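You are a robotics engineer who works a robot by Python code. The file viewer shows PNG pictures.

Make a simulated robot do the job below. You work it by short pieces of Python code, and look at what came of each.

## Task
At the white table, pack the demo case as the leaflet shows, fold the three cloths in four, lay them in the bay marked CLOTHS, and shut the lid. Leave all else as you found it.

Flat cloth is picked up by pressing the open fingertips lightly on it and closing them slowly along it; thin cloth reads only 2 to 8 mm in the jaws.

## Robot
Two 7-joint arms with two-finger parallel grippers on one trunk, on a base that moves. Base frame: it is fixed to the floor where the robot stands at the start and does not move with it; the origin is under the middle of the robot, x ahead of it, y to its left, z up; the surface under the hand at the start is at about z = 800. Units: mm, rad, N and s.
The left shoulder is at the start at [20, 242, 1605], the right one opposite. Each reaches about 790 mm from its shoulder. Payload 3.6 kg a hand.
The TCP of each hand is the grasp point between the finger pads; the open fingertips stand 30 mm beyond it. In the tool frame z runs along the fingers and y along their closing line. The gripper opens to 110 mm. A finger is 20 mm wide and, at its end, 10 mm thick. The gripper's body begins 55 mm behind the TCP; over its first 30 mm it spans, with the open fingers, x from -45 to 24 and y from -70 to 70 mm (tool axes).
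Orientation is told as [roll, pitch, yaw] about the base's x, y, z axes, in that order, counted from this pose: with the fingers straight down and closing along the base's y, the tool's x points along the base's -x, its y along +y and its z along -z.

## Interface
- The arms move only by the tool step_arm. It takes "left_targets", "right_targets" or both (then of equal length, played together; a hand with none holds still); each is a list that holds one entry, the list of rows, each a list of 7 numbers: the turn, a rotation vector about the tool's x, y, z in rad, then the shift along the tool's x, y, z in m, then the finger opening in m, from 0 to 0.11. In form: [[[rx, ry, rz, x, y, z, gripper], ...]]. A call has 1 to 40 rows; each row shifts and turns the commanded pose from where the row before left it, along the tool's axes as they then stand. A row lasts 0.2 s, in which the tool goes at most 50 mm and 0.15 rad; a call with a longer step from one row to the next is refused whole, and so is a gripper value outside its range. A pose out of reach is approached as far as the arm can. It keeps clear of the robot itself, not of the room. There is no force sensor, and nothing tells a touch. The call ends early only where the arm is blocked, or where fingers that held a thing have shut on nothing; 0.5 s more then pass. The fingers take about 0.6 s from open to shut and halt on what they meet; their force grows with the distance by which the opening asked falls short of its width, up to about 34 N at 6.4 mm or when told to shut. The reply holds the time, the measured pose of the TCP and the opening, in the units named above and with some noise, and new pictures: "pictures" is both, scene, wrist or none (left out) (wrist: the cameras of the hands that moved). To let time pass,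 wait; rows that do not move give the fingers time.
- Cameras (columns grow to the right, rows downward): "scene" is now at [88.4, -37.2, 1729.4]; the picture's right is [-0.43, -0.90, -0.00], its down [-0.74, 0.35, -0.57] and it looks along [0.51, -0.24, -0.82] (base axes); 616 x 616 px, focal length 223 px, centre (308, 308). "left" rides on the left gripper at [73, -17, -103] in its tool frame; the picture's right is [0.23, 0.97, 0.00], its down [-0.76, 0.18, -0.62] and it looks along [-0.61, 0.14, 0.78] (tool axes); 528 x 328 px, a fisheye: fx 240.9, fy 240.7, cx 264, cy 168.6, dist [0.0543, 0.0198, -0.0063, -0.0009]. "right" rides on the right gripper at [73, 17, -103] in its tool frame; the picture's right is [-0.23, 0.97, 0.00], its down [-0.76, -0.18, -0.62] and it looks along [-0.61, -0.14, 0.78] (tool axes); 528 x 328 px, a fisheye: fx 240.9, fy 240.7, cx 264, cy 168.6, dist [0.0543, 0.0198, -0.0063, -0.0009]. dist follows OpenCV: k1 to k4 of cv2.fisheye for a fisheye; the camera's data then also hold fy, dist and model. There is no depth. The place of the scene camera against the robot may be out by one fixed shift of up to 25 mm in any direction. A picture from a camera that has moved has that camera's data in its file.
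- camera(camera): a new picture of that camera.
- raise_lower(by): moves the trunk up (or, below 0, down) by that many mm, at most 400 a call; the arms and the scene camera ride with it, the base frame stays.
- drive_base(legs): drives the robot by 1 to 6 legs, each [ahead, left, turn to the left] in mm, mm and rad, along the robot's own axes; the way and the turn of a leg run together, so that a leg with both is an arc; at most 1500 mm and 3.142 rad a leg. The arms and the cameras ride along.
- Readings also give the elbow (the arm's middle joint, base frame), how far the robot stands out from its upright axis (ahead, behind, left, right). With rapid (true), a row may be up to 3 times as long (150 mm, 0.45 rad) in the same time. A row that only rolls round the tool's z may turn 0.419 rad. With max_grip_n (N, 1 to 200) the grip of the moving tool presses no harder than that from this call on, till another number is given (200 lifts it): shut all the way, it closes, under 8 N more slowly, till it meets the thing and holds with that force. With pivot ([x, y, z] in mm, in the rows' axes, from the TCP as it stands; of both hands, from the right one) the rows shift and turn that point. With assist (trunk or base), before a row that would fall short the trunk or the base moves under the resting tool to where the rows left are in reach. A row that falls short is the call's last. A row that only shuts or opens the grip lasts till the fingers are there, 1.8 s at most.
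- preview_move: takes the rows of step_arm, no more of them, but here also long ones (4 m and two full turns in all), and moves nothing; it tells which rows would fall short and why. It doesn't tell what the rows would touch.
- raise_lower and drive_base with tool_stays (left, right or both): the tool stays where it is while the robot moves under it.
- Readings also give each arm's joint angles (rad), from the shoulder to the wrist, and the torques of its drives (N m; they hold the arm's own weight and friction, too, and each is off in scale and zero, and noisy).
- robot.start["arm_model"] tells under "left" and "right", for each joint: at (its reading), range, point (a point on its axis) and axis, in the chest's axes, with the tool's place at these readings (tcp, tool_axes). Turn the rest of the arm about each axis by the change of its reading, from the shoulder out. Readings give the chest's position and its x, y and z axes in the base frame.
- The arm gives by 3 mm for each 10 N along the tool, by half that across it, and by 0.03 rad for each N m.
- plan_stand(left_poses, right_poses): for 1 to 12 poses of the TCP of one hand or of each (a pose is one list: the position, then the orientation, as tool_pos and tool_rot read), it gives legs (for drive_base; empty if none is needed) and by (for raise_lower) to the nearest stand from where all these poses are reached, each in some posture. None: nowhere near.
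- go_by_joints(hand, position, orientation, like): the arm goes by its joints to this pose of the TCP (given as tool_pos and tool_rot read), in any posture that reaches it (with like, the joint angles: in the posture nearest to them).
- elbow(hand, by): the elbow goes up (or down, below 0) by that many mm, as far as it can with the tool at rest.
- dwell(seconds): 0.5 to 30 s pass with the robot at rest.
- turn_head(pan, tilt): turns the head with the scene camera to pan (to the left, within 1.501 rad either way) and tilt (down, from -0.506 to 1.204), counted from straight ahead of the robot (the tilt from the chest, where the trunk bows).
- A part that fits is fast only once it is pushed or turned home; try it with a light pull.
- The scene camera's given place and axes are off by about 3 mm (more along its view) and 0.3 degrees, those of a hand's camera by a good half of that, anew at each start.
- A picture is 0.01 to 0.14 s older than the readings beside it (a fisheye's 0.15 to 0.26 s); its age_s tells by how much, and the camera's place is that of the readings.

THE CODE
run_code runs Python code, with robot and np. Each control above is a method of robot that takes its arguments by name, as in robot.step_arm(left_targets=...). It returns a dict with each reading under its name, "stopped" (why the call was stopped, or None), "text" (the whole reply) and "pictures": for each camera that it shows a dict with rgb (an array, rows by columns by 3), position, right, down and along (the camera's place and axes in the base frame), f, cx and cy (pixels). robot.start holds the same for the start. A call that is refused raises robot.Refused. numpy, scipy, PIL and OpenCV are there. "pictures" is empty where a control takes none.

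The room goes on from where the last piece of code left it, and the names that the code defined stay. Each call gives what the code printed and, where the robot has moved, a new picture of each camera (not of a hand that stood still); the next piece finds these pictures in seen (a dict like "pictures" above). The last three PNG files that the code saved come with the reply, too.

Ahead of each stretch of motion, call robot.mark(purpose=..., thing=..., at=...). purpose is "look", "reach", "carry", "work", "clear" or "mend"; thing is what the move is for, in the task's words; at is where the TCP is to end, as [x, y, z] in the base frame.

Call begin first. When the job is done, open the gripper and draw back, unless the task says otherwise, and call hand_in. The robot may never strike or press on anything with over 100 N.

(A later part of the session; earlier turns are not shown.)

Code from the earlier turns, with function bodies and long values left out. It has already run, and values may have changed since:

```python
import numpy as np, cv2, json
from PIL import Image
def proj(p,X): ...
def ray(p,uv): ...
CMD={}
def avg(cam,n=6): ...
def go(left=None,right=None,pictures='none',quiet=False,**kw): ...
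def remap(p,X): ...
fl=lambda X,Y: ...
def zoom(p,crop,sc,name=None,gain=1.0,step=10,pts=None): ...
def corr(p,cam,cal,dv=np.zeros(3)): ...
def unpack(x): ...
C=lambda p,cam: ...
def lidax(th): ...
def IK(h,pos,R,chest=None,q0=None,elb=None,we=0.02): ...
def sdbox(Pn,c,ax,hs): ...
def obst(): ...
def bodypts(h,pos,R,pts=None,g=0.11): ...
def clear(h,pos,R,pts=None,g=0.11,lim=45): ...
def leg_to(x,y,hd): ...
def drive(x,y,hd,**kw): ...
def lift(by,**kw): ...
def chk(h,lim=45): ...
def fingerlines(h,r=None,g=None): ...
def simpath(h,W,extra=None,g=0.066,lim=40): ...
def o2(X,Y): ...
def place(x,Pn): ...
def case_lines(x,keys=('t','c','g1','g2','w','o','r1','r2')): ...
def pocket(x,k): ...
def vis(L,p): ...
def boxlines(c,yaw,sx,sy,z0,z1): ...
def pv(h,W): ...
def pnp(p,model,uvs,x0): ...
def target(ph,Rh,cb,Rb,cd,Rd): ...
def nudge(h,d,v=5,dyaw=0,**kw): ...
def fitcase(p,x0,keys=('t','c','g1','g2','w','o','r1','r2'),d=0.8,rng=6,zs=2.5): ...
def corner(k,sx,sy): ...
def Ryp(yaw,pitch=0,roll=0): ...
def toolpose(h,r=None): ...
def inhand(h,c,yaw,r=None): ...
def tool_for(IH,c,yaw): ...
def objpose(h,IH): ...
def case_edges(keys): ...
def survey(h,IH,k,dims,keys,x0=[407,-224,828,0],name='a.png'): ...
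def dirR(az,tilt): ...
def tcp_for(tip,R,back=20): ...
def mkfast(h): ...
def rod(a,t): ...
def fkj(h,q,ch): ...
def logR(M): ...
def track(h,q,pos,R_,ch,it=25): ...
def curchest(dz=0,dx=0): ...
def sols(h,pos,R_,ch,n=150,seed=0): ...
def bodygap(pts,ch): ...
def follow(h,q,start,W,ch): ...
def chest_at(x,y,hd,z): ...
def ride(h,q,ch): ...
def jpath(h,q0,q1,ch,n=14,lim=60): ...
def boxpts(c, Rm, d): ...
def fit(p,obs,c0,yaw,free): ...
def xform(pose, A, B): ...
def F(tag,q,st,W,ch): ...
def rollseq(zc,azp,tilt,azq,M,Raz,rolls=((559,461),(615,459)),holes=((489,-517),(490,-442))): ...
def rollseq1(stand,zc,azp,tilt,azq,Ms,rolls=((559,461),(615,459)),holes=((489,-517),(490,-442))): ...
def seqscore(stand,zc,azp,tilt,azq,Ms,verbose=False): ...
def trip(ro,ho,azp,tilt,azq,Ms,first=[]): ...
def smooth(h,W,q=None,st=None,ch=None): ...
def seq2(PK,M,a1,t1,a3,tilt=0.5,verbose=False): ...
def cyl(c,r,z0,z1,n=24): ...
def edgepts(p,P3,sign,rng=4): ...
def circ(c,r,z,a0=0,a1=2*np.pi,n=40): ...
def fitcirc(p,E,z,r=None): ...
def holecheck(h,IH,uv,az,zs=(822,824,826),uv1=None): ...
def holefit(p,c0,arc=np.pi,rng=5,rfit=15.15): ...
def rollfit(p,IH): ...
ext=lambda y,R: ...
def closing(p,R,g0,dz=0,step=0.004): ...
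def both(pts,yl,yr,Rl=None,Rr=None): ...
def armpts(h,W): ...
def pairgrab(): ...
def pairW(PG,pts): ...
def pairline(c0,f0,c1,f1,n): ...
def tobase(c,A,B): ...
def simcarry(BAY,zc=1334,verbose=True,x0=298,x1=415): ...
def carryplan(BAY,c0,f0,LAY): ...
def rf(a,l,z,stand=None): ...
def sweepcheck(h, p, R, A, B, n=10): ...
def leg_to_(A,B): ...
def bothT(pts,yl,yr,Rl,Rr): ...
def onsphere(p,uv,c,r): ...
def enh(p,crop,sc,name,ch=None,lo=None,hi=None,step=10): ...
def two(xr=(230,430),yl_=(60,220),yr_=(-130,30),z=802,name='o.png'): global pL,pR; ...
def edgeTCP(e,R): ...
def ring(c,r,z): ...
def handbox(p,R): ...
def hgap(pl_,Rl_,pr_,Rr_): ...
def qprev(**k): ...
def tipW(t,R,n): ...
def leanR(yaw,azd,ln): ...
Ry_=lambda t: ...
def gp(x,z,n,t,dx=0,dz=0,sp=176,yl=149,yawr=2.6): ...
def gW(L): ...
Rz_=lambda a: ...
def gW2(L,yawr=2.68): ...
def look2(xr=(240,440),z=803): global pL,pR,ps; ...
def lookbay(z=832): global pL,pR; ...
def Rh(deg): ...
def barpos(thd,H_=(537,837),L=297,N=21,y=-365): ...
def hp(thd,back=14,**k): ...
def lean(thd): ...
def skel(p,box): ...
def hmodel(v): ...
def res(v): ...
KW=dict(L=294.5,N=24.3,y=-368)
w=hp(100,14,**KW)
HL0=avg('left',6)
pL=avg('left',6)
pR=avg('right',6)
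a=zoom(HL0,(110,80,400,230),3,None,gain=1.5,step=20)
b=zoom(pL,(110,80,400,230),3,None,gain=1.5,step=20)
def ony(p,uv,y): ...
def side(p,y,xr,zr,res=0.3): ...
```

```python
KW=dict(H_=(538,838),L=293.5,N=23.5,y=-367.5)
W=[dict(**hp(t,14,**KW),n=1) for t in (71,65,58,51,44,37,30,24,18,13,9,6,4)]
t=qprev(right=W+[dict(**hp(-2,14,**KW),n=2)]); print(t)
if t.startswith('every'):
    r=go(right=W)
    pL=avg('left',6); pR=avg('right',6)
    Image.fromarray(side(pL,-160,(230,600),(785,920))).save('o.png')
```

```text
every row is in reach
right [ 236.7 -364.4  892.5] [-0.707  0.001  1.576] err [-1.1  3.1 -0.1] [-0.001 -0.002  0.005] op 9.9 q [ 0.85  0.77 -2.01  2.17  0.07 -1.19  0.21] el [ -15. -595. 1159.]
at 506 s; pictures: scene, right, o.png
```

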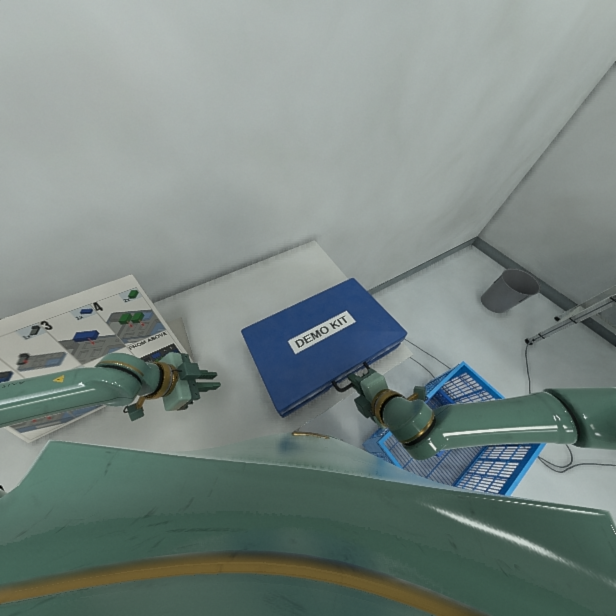

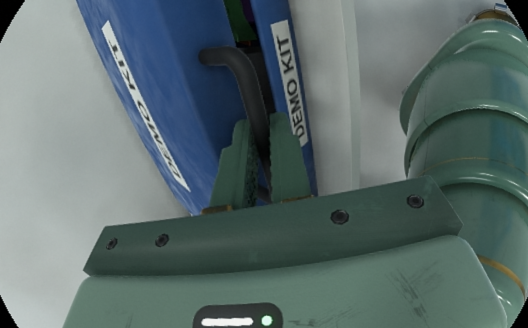

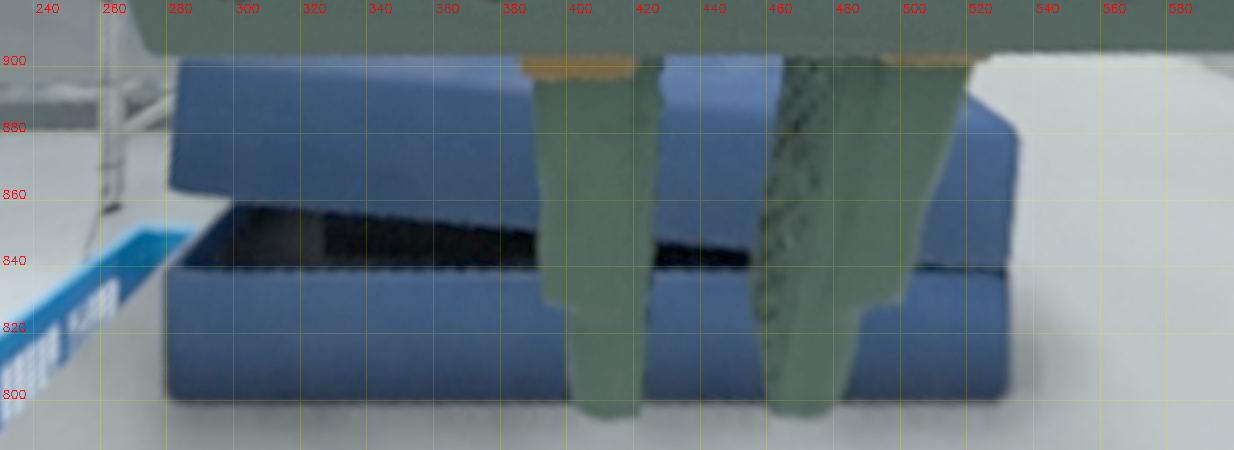

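```python
KW['y']=-365
r=go(right=[dict(**hp(t,14,**KW),n=1) for t in (2,0.3,-1.0,-1.8,-2.3)])
pL=avg('left',8); pR=avg('right',8)
Image.fromarray(side(pL,-160,(230,600),(785,920))).save('o.png')
zoom(pR,(170,0,380,220),4,'o2.png',gain=1.6,step=0);
```

```text
right [ 235.9 -363.9  868.2] [-0.747  0.007  1.572] err [1.5 1.1 8.1] [-0.007 -0.014  0.001] op 9.9 q [ 0.79  0.75 -2.    2.07 -0.07 -1.13  0.26] el [ -19. -585. 1145.]
at 507 s; pictures: scene, right, o.png, o2.png
```

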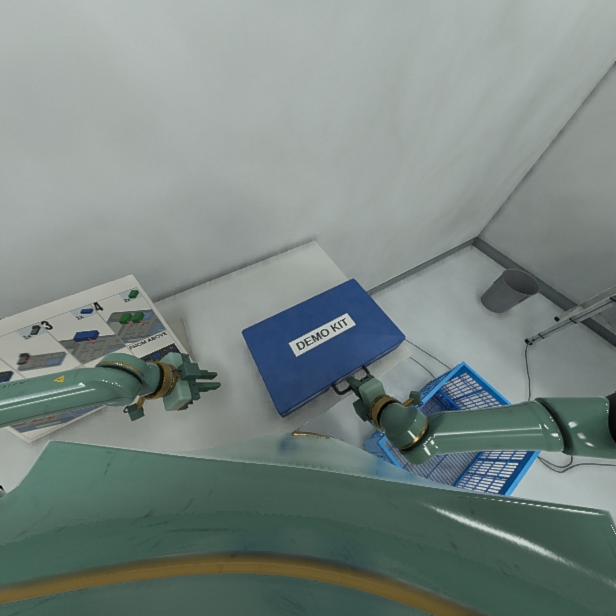

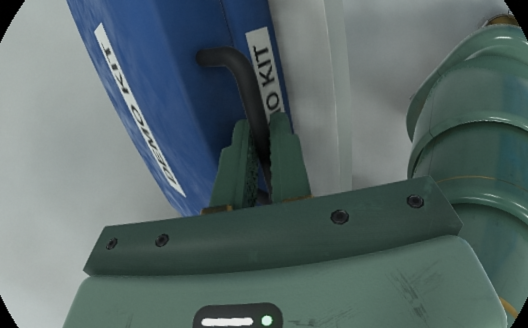

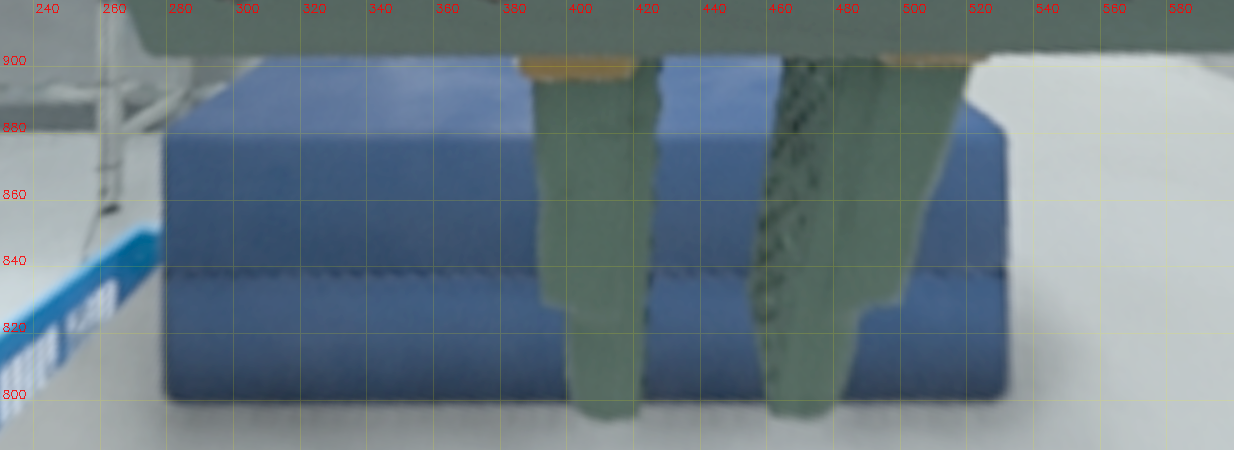

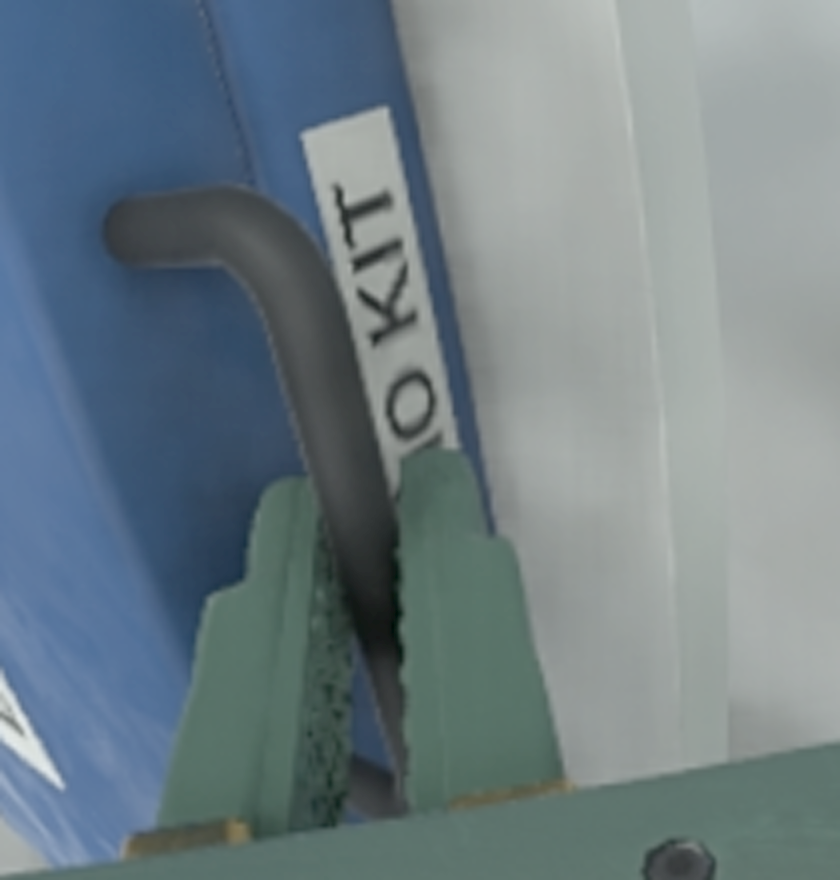

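```python
R_=CMD['right'][1]; p0=np.array([235.5,-364,868.3]); d=R_[:,2]
WR=[dict(p=p0,n=1),dict(g=0.023,n=2),dict(p=p0-50*d,n=2),dict(p=[215,-430,1010],R=Rh(25),g=0.11,n=4)]
WL=[dict(n=5),dict(p=[425,-25,985],g=0.11,n=4)]
t=qprev(left=WL,right=WR); print(t,smooth('right',WR),smooth('left',WL))
if t.startswith('every'):
    robot.mark(purpose="clear",thing="lid",at=[215,-430,1010])
    r=go(left=WL,right=WR,max_grip_n=200)
    pL=avg('left',8); pR=avg('right',8); ps=avg('scene',8)
    Image.fromarray(side(pL,-160,(230,600),(785,920))).save('o.png')
    zoom(ps,(220,260,440,440),5,'o2.png',gain=1.5,step=0)
```

```text
every row is in reach (np.float64(0.25), np.float64(0.02), 0.0, np.float64(2.8), array([ 1.31,  1.03, -1.97,  2.5 ,  0.89, -1.29, -0.11]), 14) (np.float64(0.08), np.float64(0.04), 0.0, np.float64(0.8), array([-0.07,  1.58, -0.79,  2.47,  0.85, -0.68,  0.42]), 157)
left [425.2 -24.1 985.6] [ 0.004 -0.471 -1.581] err [0.2 0.9 0.6] [-0.001 -0.004 -0.   ] op 109.9 q [-0.08  1.6  -0.79  2.48  0.82 -0.67  0.43] el [ 445.  300. 1320.]
right [ 215.8 -429.4 1010.5] [-0.439 -0.002  1.573] err [0.8 0.6 0.5] [ 0.002 -0.003  0.002] op 109.9 q [ 1.32  1.03 -1.98  2.5   0.89 -1.29 -0.1 ] el [ -41. -643. 1269.]
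at 510 s; pictures: scene, right, left, o.png, o2.png
```

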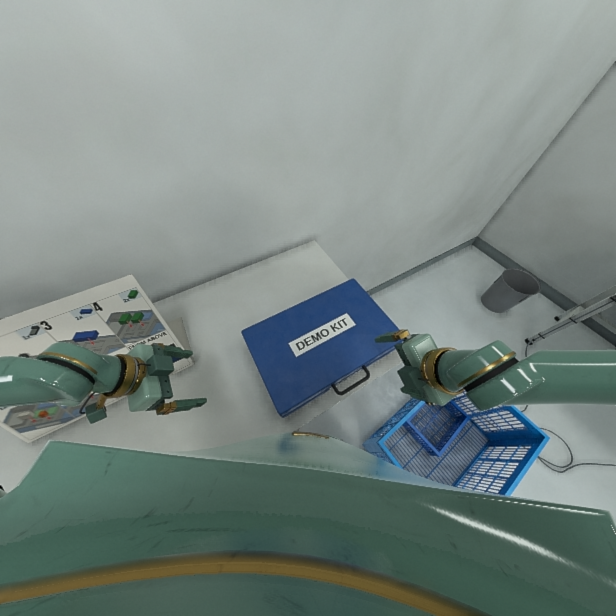

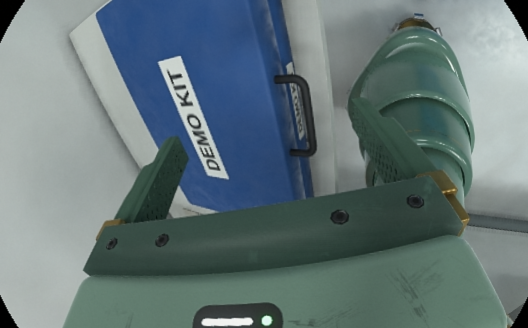

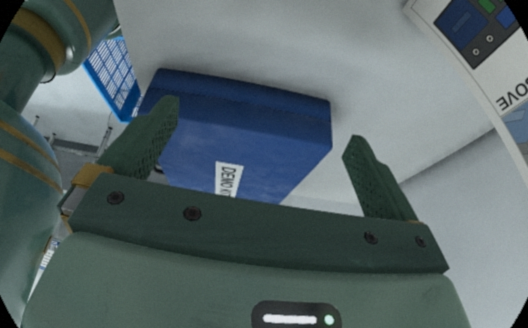

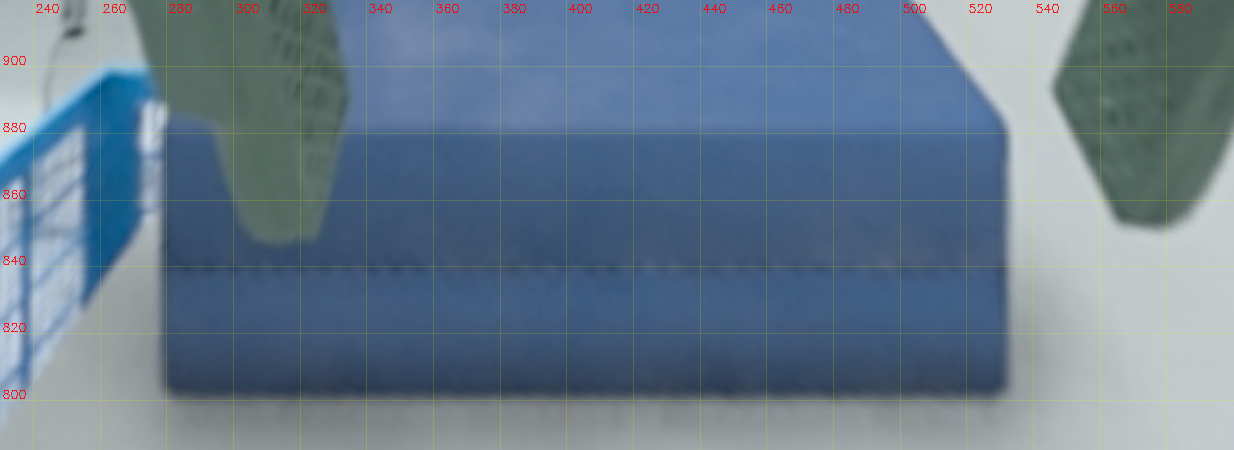

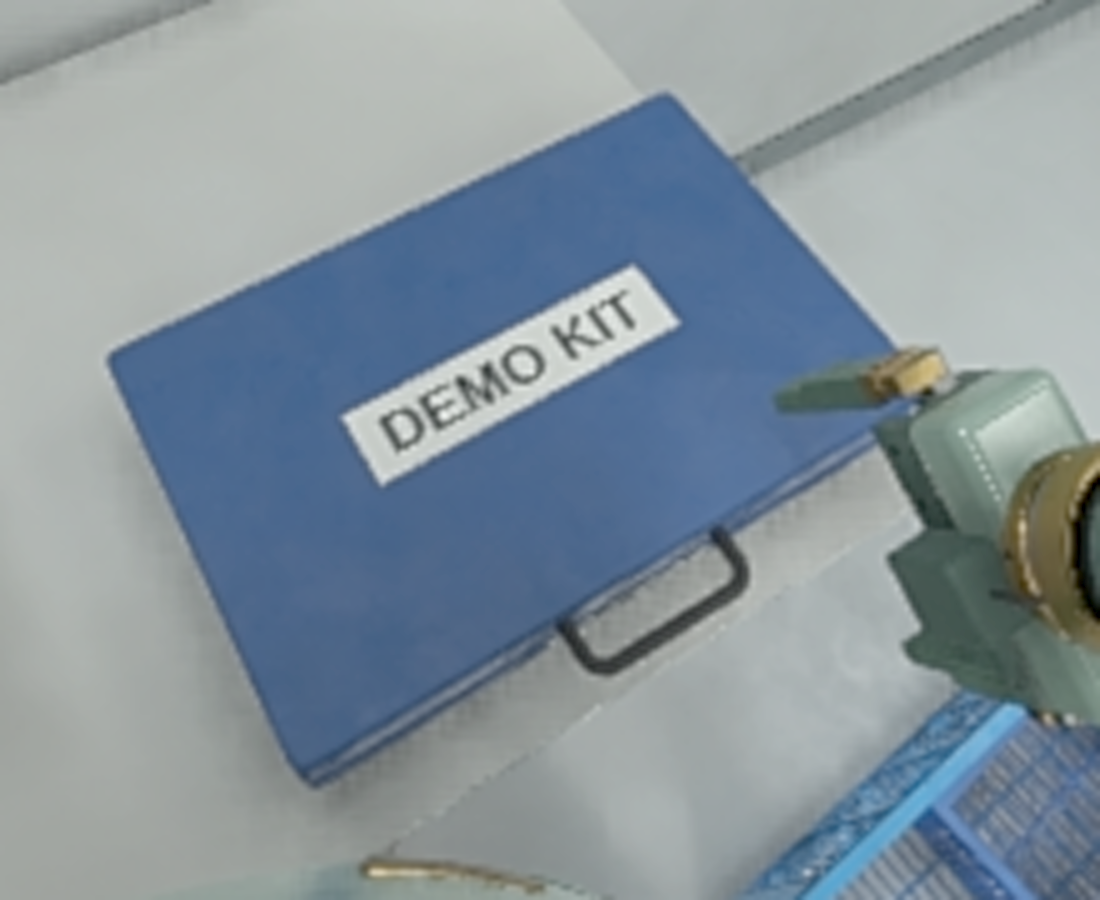

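Request:
hand_in()

```text
Handed in.
```

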